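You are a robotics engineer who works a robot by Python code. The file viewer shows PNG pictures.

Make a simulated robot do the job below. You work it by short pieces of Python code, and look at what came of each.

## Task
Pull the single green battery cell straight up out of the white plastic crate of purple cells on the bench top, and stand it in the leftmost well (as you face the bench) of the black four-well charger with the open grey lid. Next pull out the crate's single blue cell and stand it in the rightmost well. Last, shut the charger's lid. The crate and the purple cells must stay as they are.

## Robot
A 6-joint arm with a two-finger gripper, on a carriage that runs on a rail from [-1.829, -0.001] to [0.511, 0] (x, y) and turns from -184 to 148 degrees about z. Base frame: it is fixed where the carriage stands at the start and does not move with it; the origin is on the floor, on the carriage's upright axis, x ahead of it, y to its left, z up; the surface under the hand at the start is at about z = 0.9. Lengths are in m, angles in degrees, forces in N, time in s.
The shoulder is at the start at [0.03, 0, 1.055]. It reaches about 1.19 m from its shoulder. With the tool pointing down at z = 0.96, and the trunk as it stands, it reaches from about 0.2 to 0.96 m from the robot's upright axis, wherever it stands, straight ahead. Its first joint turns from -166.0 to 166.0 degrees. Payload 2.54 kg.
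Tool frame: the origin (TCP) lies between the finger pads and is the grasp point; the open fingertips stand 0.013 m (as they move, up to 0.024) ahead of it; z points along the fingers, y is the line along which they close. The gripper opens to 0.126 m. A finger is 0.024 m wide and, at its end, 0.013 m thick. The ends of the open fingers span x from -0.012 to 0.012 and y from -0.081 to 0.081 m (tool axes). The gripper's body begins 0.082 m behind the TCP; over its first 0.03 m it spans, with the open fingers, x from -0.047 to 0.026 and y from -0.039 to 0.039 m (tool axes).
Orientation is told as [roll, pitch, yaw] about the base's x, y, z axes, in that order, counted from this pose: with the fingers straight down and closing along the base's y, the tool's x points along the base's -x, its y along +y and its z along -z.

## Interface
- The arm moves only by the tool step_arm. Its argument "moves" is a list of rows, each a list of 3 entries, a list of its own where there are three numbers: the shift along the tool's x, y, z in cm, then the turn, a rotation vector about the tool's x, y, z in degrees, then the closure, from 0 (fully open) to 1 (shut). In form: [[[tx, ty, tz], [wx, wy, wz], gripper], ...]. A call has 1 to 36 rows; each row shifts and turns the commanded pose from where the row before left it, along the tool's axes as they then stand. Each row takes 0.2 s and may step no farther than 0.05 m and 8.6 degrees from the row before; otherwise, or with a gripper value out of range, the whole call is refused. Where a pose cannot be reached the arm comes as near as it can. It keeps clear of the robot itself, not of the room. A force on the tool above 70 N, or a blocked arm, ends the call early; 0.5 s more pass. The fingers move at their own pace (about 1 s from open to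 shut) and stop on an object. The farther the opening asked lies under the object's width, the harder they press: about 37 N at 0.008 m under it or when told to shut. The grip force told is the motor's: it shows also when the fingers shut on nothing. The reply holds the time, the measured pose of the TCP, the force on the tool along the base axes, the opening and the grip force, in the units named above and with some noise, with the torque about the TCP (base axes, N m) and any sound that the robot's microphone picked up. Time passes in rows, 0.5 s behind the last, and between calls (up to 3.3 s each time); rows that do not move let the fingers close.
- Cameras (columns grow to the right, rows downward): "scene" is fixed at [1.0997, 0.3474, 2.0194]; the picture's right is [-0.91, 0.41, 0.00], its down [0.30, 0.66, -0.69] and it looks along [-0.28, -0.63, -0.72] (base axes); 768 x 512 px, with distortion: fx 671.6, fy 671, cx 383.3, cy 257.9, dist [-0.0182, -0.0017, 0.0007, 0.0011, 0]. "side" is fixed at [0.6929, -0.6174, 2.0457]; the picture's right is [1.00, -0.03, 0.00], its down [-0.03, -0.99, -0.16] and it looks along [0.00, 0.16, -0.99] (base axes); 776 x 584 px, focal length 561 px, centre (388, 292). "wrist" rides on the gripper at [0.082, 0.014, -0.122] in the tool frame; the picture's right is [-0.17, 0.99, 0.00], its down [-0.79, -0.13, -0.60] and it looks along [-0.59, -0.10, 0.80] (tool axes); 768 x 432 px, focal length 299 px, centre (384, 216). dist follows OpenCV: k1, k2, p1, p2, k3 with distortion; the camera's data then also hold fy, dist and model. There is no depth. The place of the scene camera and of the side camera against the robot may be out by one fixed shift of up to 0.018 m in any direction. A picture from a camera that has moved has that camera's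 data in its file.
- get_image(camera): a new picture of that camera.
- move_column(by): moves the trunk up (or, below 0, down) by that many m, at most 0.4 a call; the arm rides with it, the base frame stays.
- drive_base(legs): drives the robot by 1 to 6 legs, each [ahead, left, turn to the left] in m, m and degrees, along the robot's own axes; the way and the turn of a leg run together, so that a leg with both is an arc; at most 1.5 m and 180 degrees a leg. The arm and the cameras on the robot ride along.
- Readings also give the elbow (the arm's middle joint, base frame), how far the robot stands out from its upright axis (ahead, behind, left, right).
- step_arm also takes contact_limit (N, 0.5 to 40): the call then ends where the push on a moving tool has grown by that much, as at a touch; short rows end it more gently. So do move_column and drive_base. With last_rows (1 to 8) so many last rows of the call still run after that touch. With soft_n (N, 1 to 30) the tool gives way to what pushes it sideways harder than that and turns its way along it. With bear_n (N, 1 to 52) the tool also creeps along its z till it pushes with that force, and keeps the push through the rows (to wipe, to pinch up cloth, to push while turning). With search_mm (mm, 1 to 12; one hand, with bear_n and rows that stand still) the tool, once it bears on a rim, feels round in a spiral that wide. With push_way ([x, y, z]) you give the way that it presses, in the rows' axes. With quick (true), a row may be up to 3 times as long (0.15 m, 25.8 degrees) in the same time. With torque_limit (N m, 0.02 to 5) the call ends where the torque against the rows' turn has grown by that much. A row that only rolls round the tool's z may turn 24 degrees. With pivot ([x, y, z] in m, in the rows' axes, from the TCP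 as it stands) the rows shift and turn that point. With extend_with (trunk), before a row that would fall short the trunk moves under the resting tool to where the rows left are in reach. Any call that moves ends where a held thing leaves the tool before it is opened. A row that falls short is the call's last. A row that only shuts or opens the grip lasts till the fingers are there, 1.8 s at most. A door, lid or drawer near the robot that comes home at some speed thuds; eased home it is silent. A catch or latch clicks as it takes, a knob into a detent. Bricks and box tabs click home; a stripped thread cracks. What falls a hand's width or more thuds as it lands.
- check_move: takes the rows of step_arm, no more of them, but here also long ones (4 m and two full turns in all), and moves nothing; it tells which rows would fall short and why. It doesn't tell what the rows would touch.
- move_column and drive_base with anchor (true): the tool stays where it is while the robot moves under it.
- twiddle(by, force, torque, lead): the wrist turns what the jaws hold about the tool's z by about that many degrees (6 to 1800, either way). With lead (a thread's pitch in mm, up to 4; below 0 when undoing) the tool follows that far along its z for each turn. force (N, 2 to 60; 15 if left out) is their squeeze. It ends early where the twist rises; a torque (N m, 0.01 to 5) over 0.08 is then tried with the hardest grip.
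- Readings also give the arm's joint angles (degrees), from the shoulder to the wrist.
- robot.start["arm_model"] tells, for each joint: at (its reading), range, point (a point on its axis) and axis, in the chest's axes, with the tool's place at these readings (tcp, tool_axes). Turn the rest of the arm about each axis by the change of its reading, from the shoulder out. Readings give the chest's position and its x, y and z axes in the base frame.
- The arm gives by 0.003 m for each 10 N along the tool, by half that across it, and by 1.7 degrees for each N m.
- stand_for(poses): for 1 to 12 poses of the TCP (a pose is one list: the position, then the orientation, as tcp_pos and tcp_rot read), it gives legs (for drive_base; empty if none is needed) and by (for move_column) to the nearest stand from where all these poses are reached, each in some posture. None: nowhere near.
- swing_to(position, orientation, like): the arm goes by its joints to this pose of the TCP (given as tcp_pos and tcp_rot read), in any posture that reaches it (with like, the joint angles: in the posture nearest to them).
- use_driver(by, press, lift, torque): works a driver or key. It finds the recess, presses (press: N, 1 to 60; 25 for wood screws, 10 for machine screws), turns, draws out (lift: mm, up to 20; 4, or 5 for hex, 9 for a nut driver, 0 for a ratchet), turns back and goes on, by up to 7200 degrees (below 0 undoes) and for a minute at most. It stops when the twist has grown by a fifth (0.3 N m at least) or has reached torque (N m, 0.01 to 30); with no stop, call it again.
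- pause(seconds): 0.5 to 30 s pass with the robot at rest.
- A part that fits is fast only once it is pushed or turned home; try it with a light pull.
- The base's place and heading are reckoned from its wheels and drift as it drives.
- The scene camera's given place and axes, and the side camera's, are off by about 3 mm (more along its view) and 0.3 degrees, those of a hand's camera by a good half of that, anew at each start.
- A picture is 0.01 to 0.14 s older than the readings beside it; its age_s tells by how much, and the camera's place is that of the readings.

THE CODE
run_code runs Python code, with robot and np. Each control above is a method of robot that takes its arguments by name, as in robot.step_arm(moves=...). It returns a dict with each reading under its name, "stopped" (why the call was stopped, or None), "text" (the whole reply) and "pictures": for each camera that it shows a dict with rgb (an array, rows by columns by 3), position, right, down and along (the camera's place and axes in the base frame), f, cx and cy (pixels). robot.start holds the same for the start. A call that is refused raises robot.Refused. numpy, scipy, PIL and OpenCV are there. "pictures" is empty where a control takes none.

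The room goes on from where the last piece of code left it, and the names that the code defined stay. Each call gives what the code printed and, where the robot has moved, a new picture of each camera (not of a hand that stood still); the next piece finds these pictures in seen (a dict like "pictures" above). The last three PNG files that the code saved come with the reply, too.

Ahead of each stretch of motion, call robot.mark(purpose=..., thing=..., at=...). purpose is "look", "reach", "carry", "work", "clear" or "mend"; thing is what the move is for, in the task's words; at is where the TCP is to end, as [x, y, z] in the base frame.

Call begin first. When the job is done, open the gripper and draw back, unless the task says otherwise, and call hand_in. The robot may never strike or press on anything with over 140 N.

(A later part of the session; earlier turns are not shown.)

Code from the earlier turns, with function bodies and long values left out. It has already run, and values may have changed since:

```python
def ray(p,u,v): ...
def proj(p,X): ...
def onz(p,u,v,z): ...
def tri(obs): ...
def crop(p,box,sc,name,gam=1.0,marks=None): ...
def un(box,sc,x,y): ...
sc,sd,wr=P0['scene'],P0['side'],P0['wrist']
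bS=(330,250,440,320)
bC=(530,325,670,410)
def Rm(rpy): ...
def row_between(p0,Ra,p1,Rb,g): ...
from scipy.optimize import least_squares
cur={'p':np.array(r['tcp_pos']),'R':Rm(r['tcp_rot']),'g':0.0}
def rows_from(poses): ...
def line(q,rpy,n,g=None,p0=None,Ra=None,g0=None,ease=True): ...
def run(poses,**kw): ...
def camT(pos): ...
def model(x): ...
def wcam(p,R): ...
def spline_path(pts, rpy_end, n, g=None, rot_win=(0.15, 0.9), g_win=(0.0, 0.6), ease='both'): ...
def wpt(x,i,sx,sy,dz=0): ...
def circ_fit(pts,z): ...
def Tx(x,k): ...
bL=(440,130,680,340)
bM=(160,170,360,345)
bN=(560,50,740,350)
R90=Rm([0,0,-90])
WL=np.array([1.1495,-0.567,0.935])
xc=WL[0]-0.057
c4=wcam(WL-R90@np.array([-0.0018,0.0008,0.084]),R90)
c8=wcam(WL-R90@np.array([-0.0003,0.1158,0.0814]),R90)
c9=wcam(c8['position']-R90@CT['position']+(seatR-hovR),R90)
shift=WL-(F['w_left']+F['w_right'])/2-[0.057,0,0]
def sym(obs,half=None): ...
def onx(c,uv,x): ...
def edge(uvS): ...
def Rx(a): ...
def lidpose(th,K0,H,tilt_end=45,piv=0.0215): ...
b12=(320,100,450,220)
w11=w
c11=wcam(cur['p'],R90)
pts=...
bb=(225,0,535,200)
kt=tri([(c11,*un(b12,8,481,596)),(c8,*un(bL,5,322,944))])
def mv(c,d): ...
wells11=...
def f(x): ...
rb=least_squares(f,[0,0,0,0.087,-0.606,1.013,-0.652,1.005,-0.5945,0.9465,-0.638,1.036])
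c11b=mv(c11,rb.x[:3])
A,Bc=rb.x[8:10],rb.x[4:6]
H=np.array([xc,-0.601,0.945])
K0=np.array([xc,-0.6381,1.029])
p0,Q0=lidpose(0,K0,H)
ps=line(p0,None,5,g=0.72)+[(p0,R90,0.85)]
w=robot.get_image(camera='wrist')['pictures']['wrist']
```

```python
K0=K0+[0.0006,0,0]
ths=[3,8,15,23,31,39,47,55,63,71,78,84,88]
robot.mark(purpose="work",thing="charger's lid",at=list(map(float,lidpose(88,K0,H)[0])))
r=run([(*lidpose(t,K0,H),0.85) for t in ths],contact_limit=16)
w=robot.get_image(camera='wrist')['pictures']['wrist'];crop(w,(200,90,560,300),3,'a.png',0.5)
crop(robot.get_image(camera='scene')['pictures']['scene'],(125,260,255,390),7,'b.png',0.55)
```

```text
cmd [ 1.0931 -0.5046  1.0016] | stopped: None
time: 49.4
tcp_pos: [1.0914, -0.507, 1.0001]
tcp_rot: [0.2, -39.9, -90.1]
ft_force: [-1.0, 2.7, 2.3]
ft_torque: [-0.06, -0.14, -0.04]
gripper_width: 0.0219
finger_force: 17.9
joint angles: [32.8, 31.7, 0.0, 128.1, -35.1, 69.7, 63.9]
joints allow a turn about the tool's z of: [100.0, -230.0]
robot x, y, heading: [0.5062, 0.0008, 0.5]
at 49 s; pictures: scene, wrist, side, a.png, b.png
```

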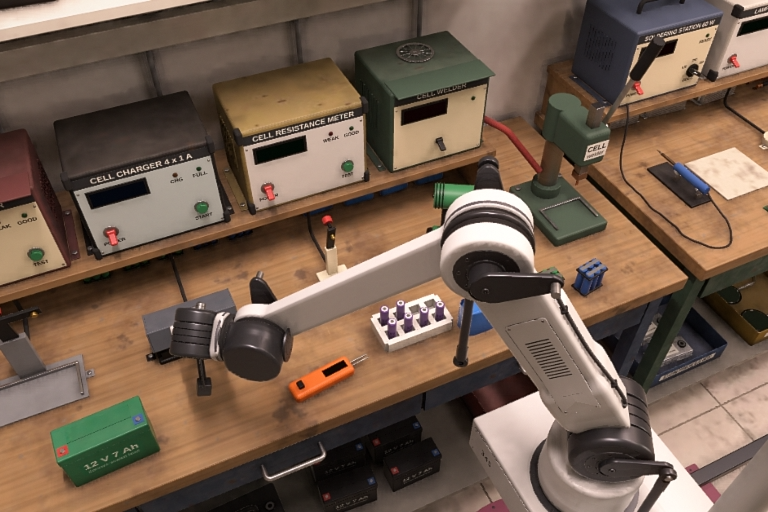

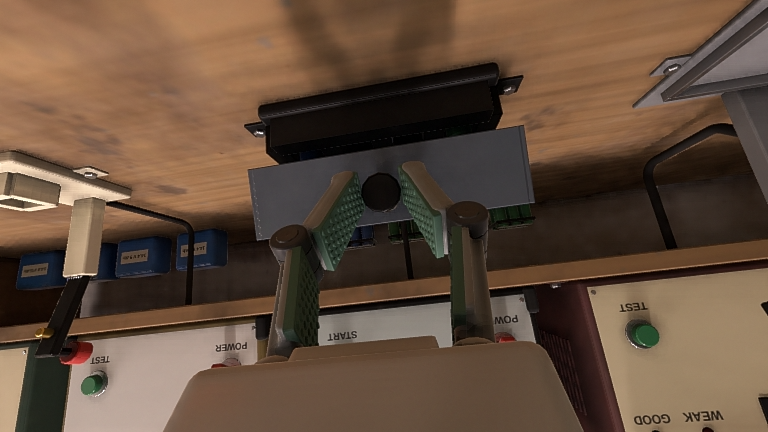

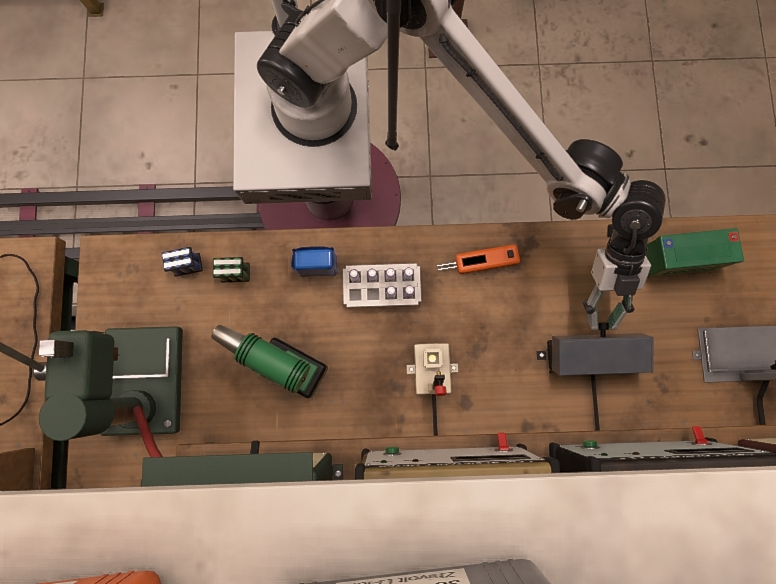

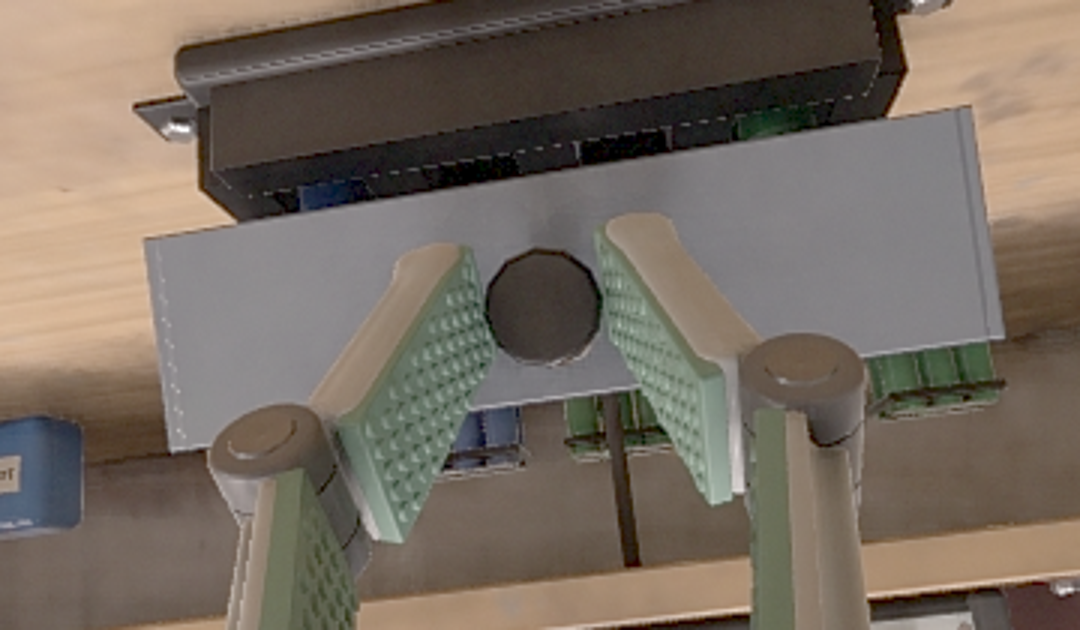

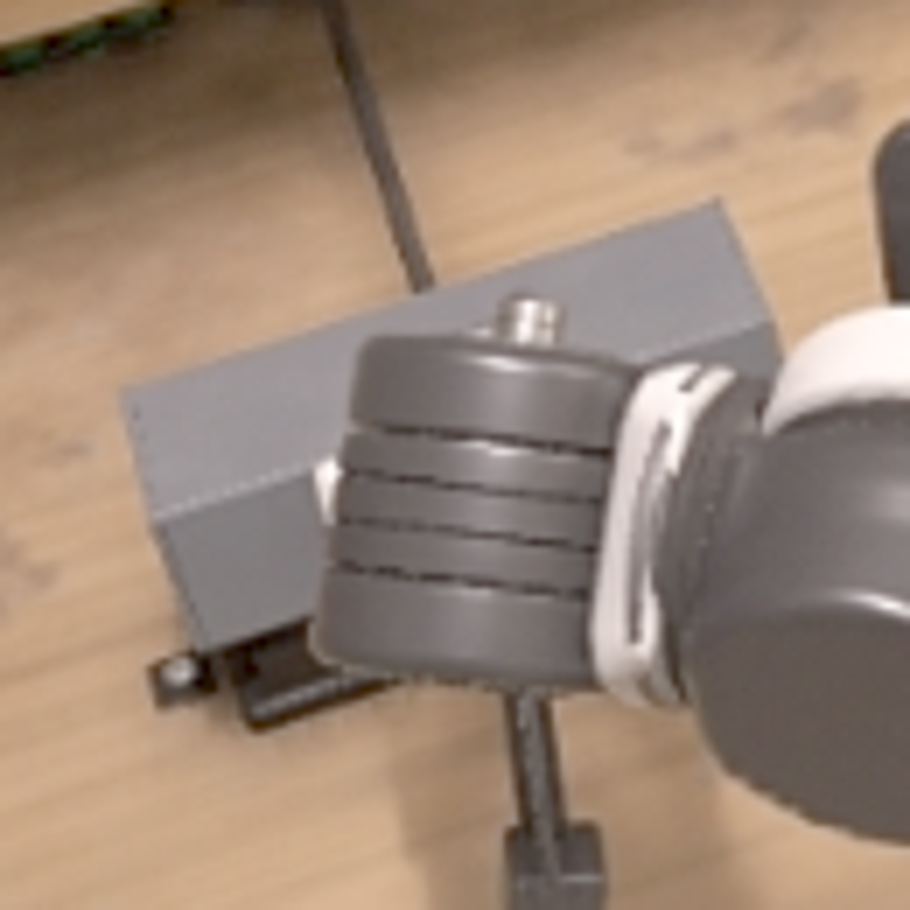

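```python
ths=[91,94,96.5,98,99,100,100.7,101.4,102.1,102.8,103.5,104.2]
robot.mark(purpose="work",thing="charger's lid",at=list(map(float,lidpose(100,K0,H)[0])))
r=run([(*lidpose(t,K0,H),0.85) for t in ths],contact_limit=5)
print(lidpose(100,K0,H)[0])
w12=robot.get_image(camera='wrist')['pictures']['wrist'];crop(w12,(200,70,560,280),3,'a.png',0.5)
crop(robot.get_image(camera='scene')['pictures']['scene'],(125,260,255,390),7,'b.png',0.55)
crop(robot.get_image(camera='side')['pictures']['side'],bC,8,'c.png',0.55)
```

```text
cmd [ 1.0914 -0.4969  0.9788] | stopped: stopped in row 8: the force on the tool changed by as much as was asked; the commanded pose now lies on the row's line, as far along as the tool got
time: 51.6
tcp_pos: [1.0914, -0.4969, 0.9788]
tcp_rot: [0.2, -45.1, -90.2]
ft_force: [1.8, 1.2, 0.7]
ft_torque: [0.05, 0.0, 0.04]
gripper_width: 0.0219
finger_force: 17.7
joint angles: [31.0, 33.3, 0.0, 133.1, -40.7, 68.7, 67.3]
joints allow a turn about the tool's z of: [100.0, -240.0]
robot x, y, heading: [0.5062, 0.0008, 0.5]
stopped in row 8: the force on the tool changed by as much as was asked; the commanded pose now lies on the row's line, as far along as the tool got
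[ 1.0931 -0.4966  0.9822]
at 52 s; pictures: scene, wrist, side, a.png, b.png, c.png
```

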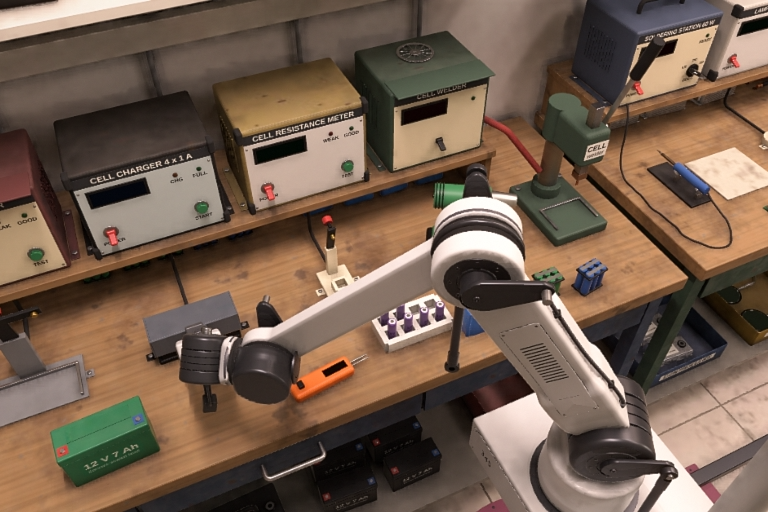

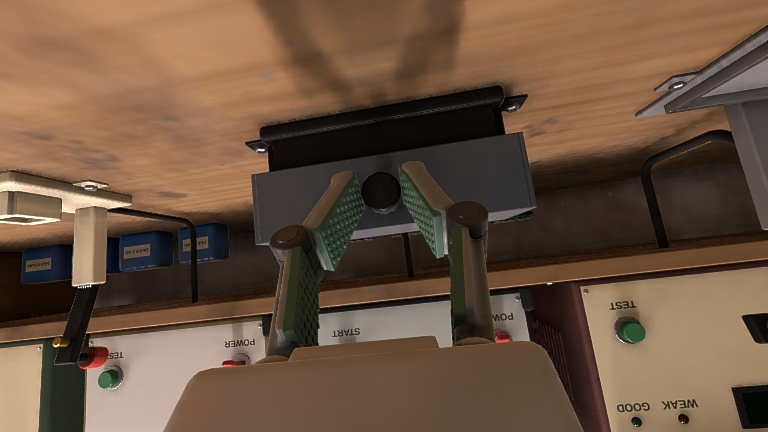

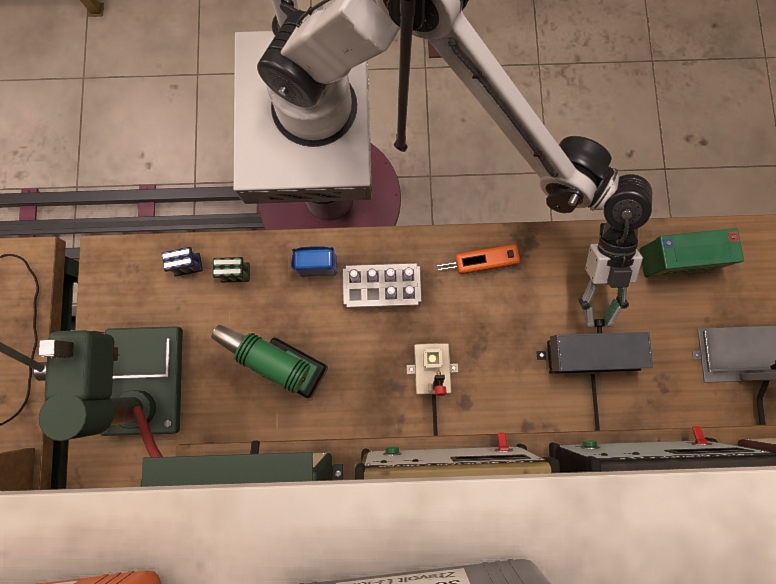

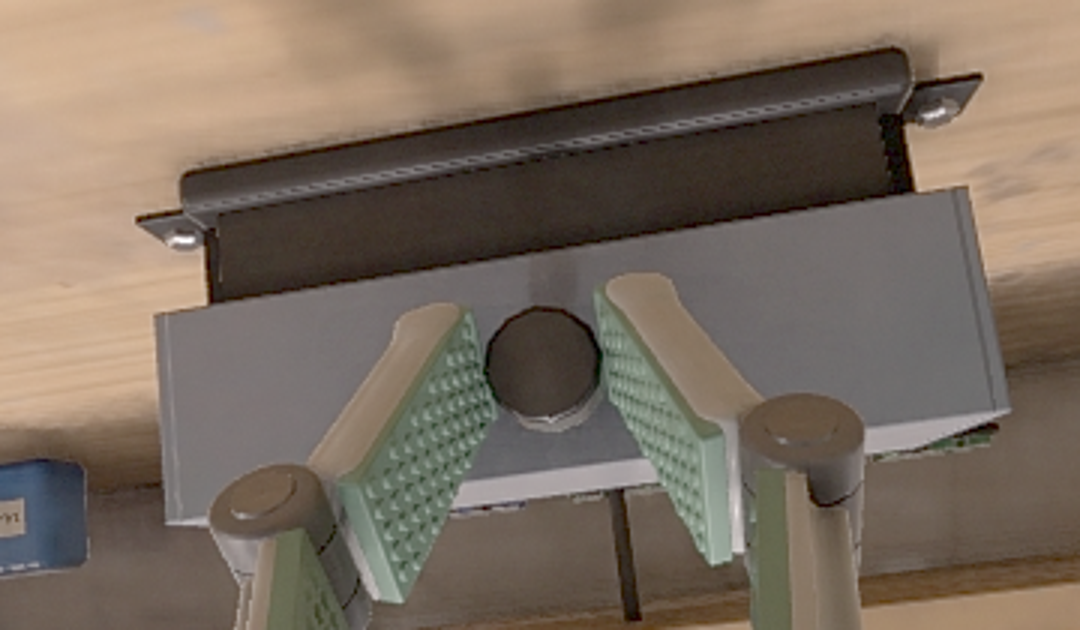

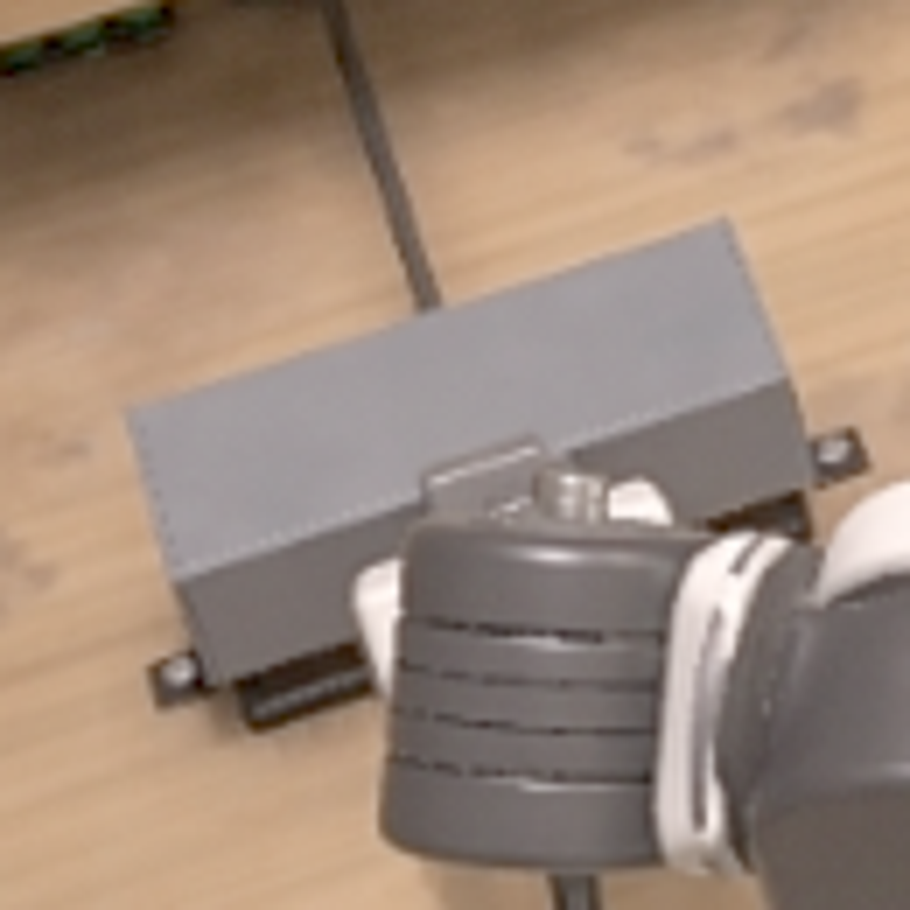

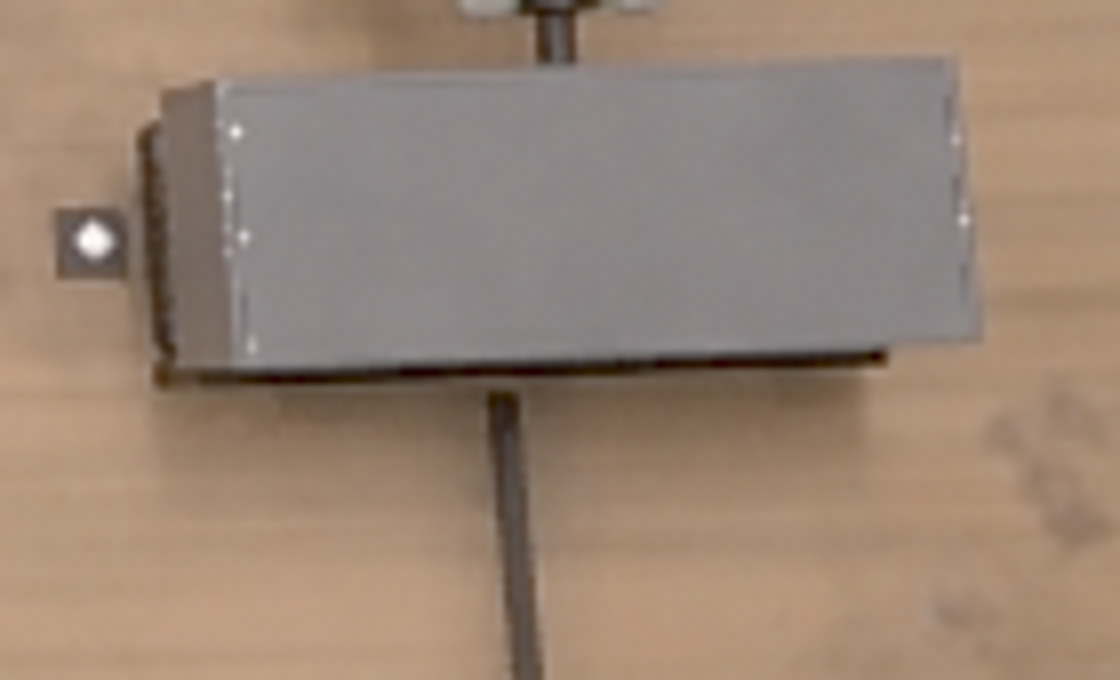

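```python
bs=(125,260,255,390)
for k,(a,b) in {'FL':((174,578),(955,57)),'FR':((788,377),(216,82)),'BL':((125,413),(983,340)),'BR':((725,216),(235,368))}.items():
    X,e=tri([(sc,*un(bs,7,*a)),(sd,*un(bC,8,*b))]);print(k,X+shift,e)
c12=wcam(cur['p']+[0.001,0,0.002],cur['R']);bq=(200,70,560,280)
for k,q,sg in (('rimL',(967,186),1),('topL',(1011,410),1),('rimR',(153,314),-1),('topR',(165,524),-1)):print(k,onx(c12,un(bq,3,*q),xc+sg*0.0877))
```

```text
FL [ 1.1793 -0.5327  0.9846] [0.0011, 0.0011]
FR [ 1.0058 -0.5337  0.9824] [0.0021, 0.0021]
BL [ 1.1809 -0.5991  0.9812] [0.0015, 0.0015]
BR [ 1.0057 -0.6009  0.9813] [0.0025, 0.0025]
rimL [ 1.1802 -0.5327  0.9391]
topL [ 1.1802 -0.5331  0.9856]
rimR [ 1.0048 -0.5323  0.9389]
topR [ 1.0048 -0.5325  0.9858]
at 52 s; pictures: none, as the robot has not moved
```

```python
p=cur['p'].copy();Q=cur['R'];back=-Q[:,2]
end=p+back*0.11+[0,0,0.04]
robot.mark(purpose="clear",thing="charger's lid",at=list(map(float,end)))
ps=[(p,Q,0.68)]+[(p+back*0.11*u+np.array([0,0,0.04])*u*u,Q,g) for u,g in ((0.06,0.6),(0.2,0.45),(0.42,0.3),(0.66,0.15),(0.86,0.0),(0.97,0.0),(1.0,0.0))]
r=run(ps)
S=robot.get_image(camera='scene')['pictures']['scene'];D=robot.get_image(camera='side')['pictures']['side']
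crop(S,bs,7,'a.png',0.55);crop(D,bS,9,'b.png');crop(D,bC,8,'c.png',0.55)
```

```text
cmd [ 1.0913 -0.419   1.0964] | stopped: None
time: 53.9
tcp_pos: [1.0895, -0.4197, 1.0978]
tcp_rot: [-0.1, -45.4, -90.1]
ft_force: [-0.9, 0.0, -0.4]
ft_torque: [-0.02, 0.0, -0.02]
gripper_width: 0.1247
finger_force: 0.0
joint angles: [24.7, 20.2, 0.0, 120.8, -42.8, 72.9, 72.3]
joints allow a turn about the tool's z of: [100.0, -240.0]
robot x, y, heading: [0.5062, 0.0008, 0.5]
at 54 s; pictures: scene, wrist, side, a.png, b.png, c.png
```

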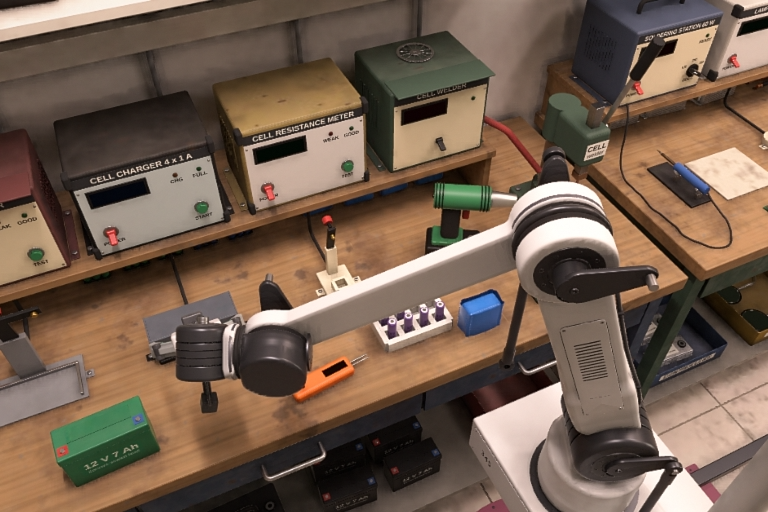

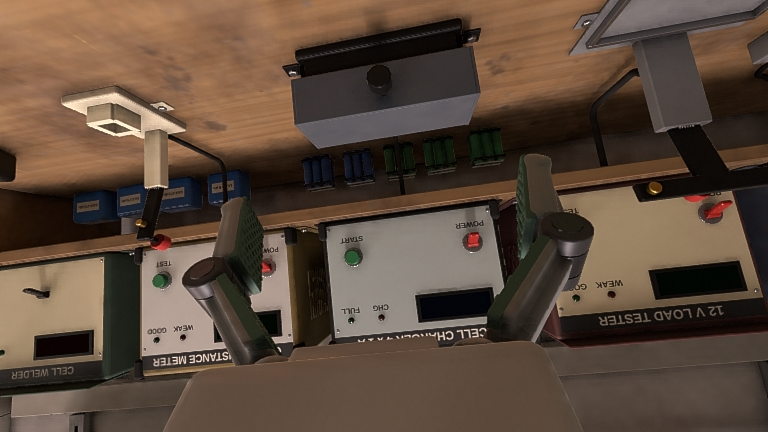

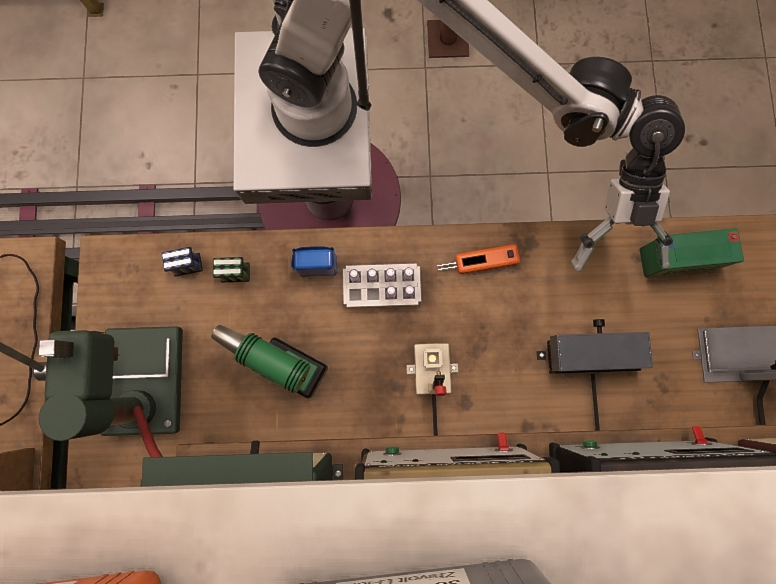

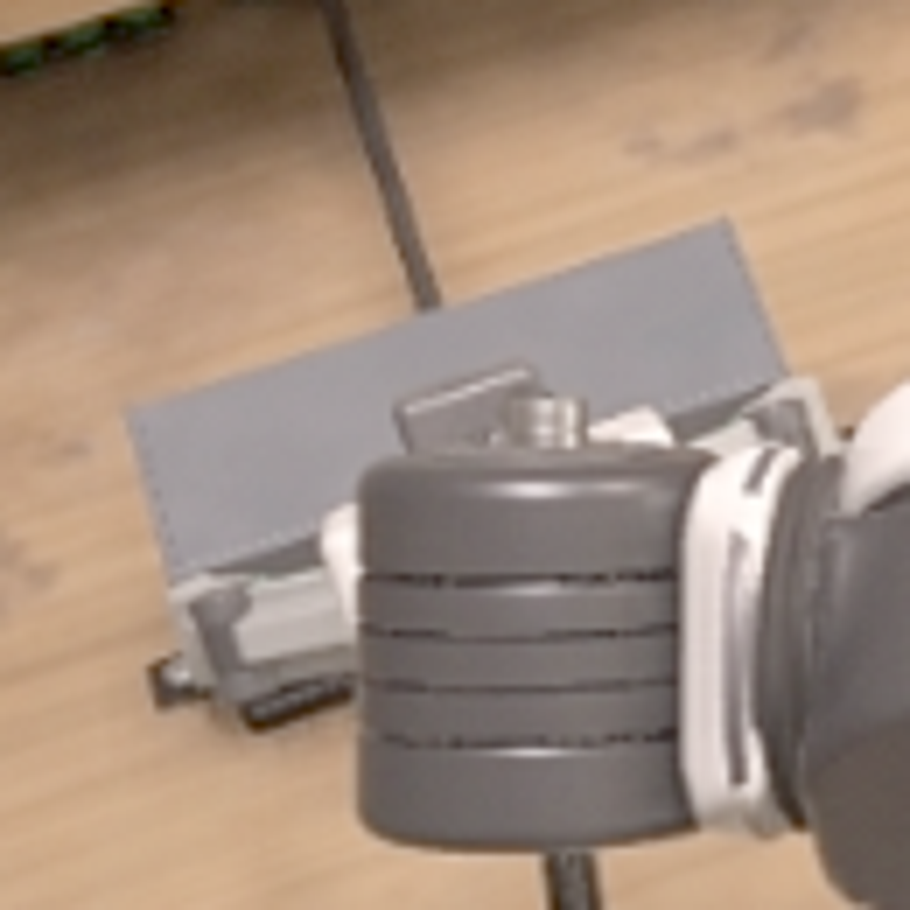

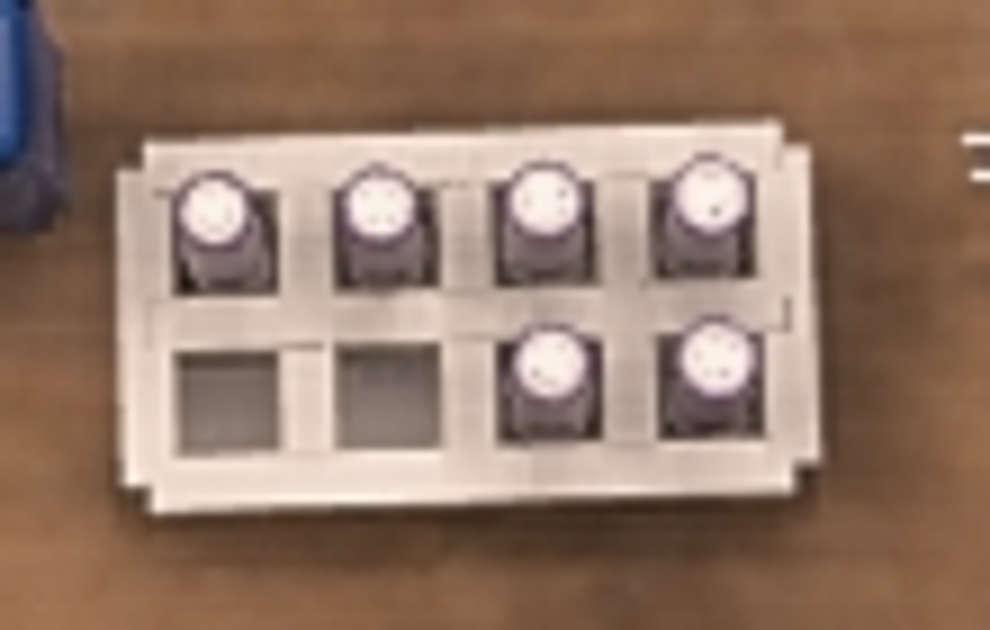

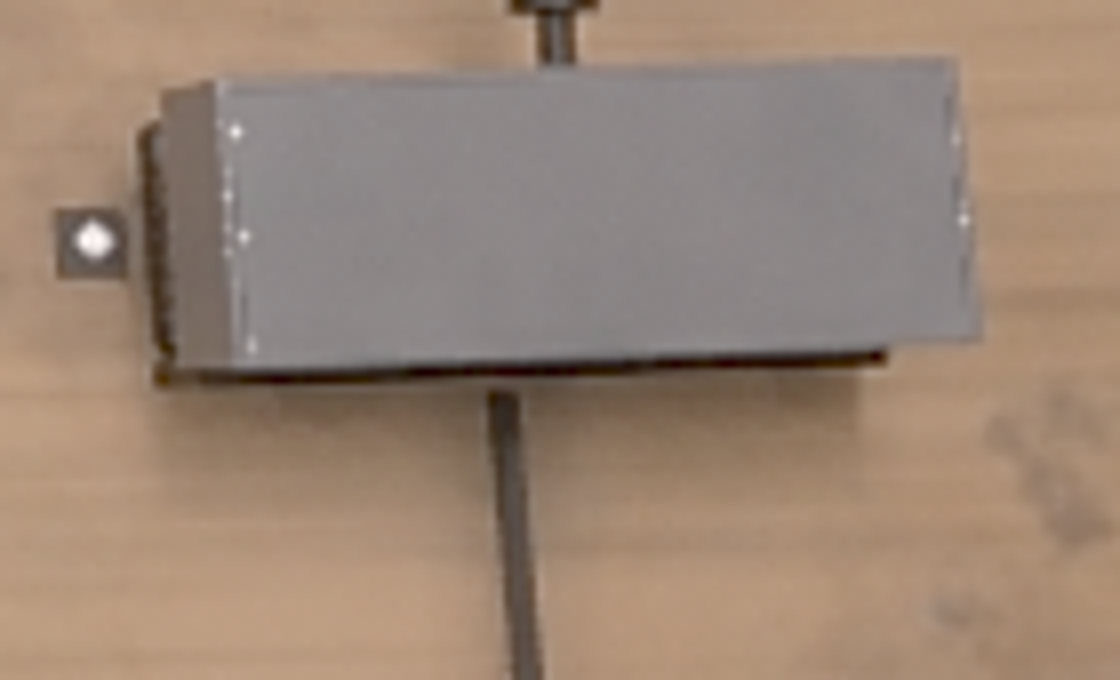

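Request:
hand_in()

```text
Handed in.
```

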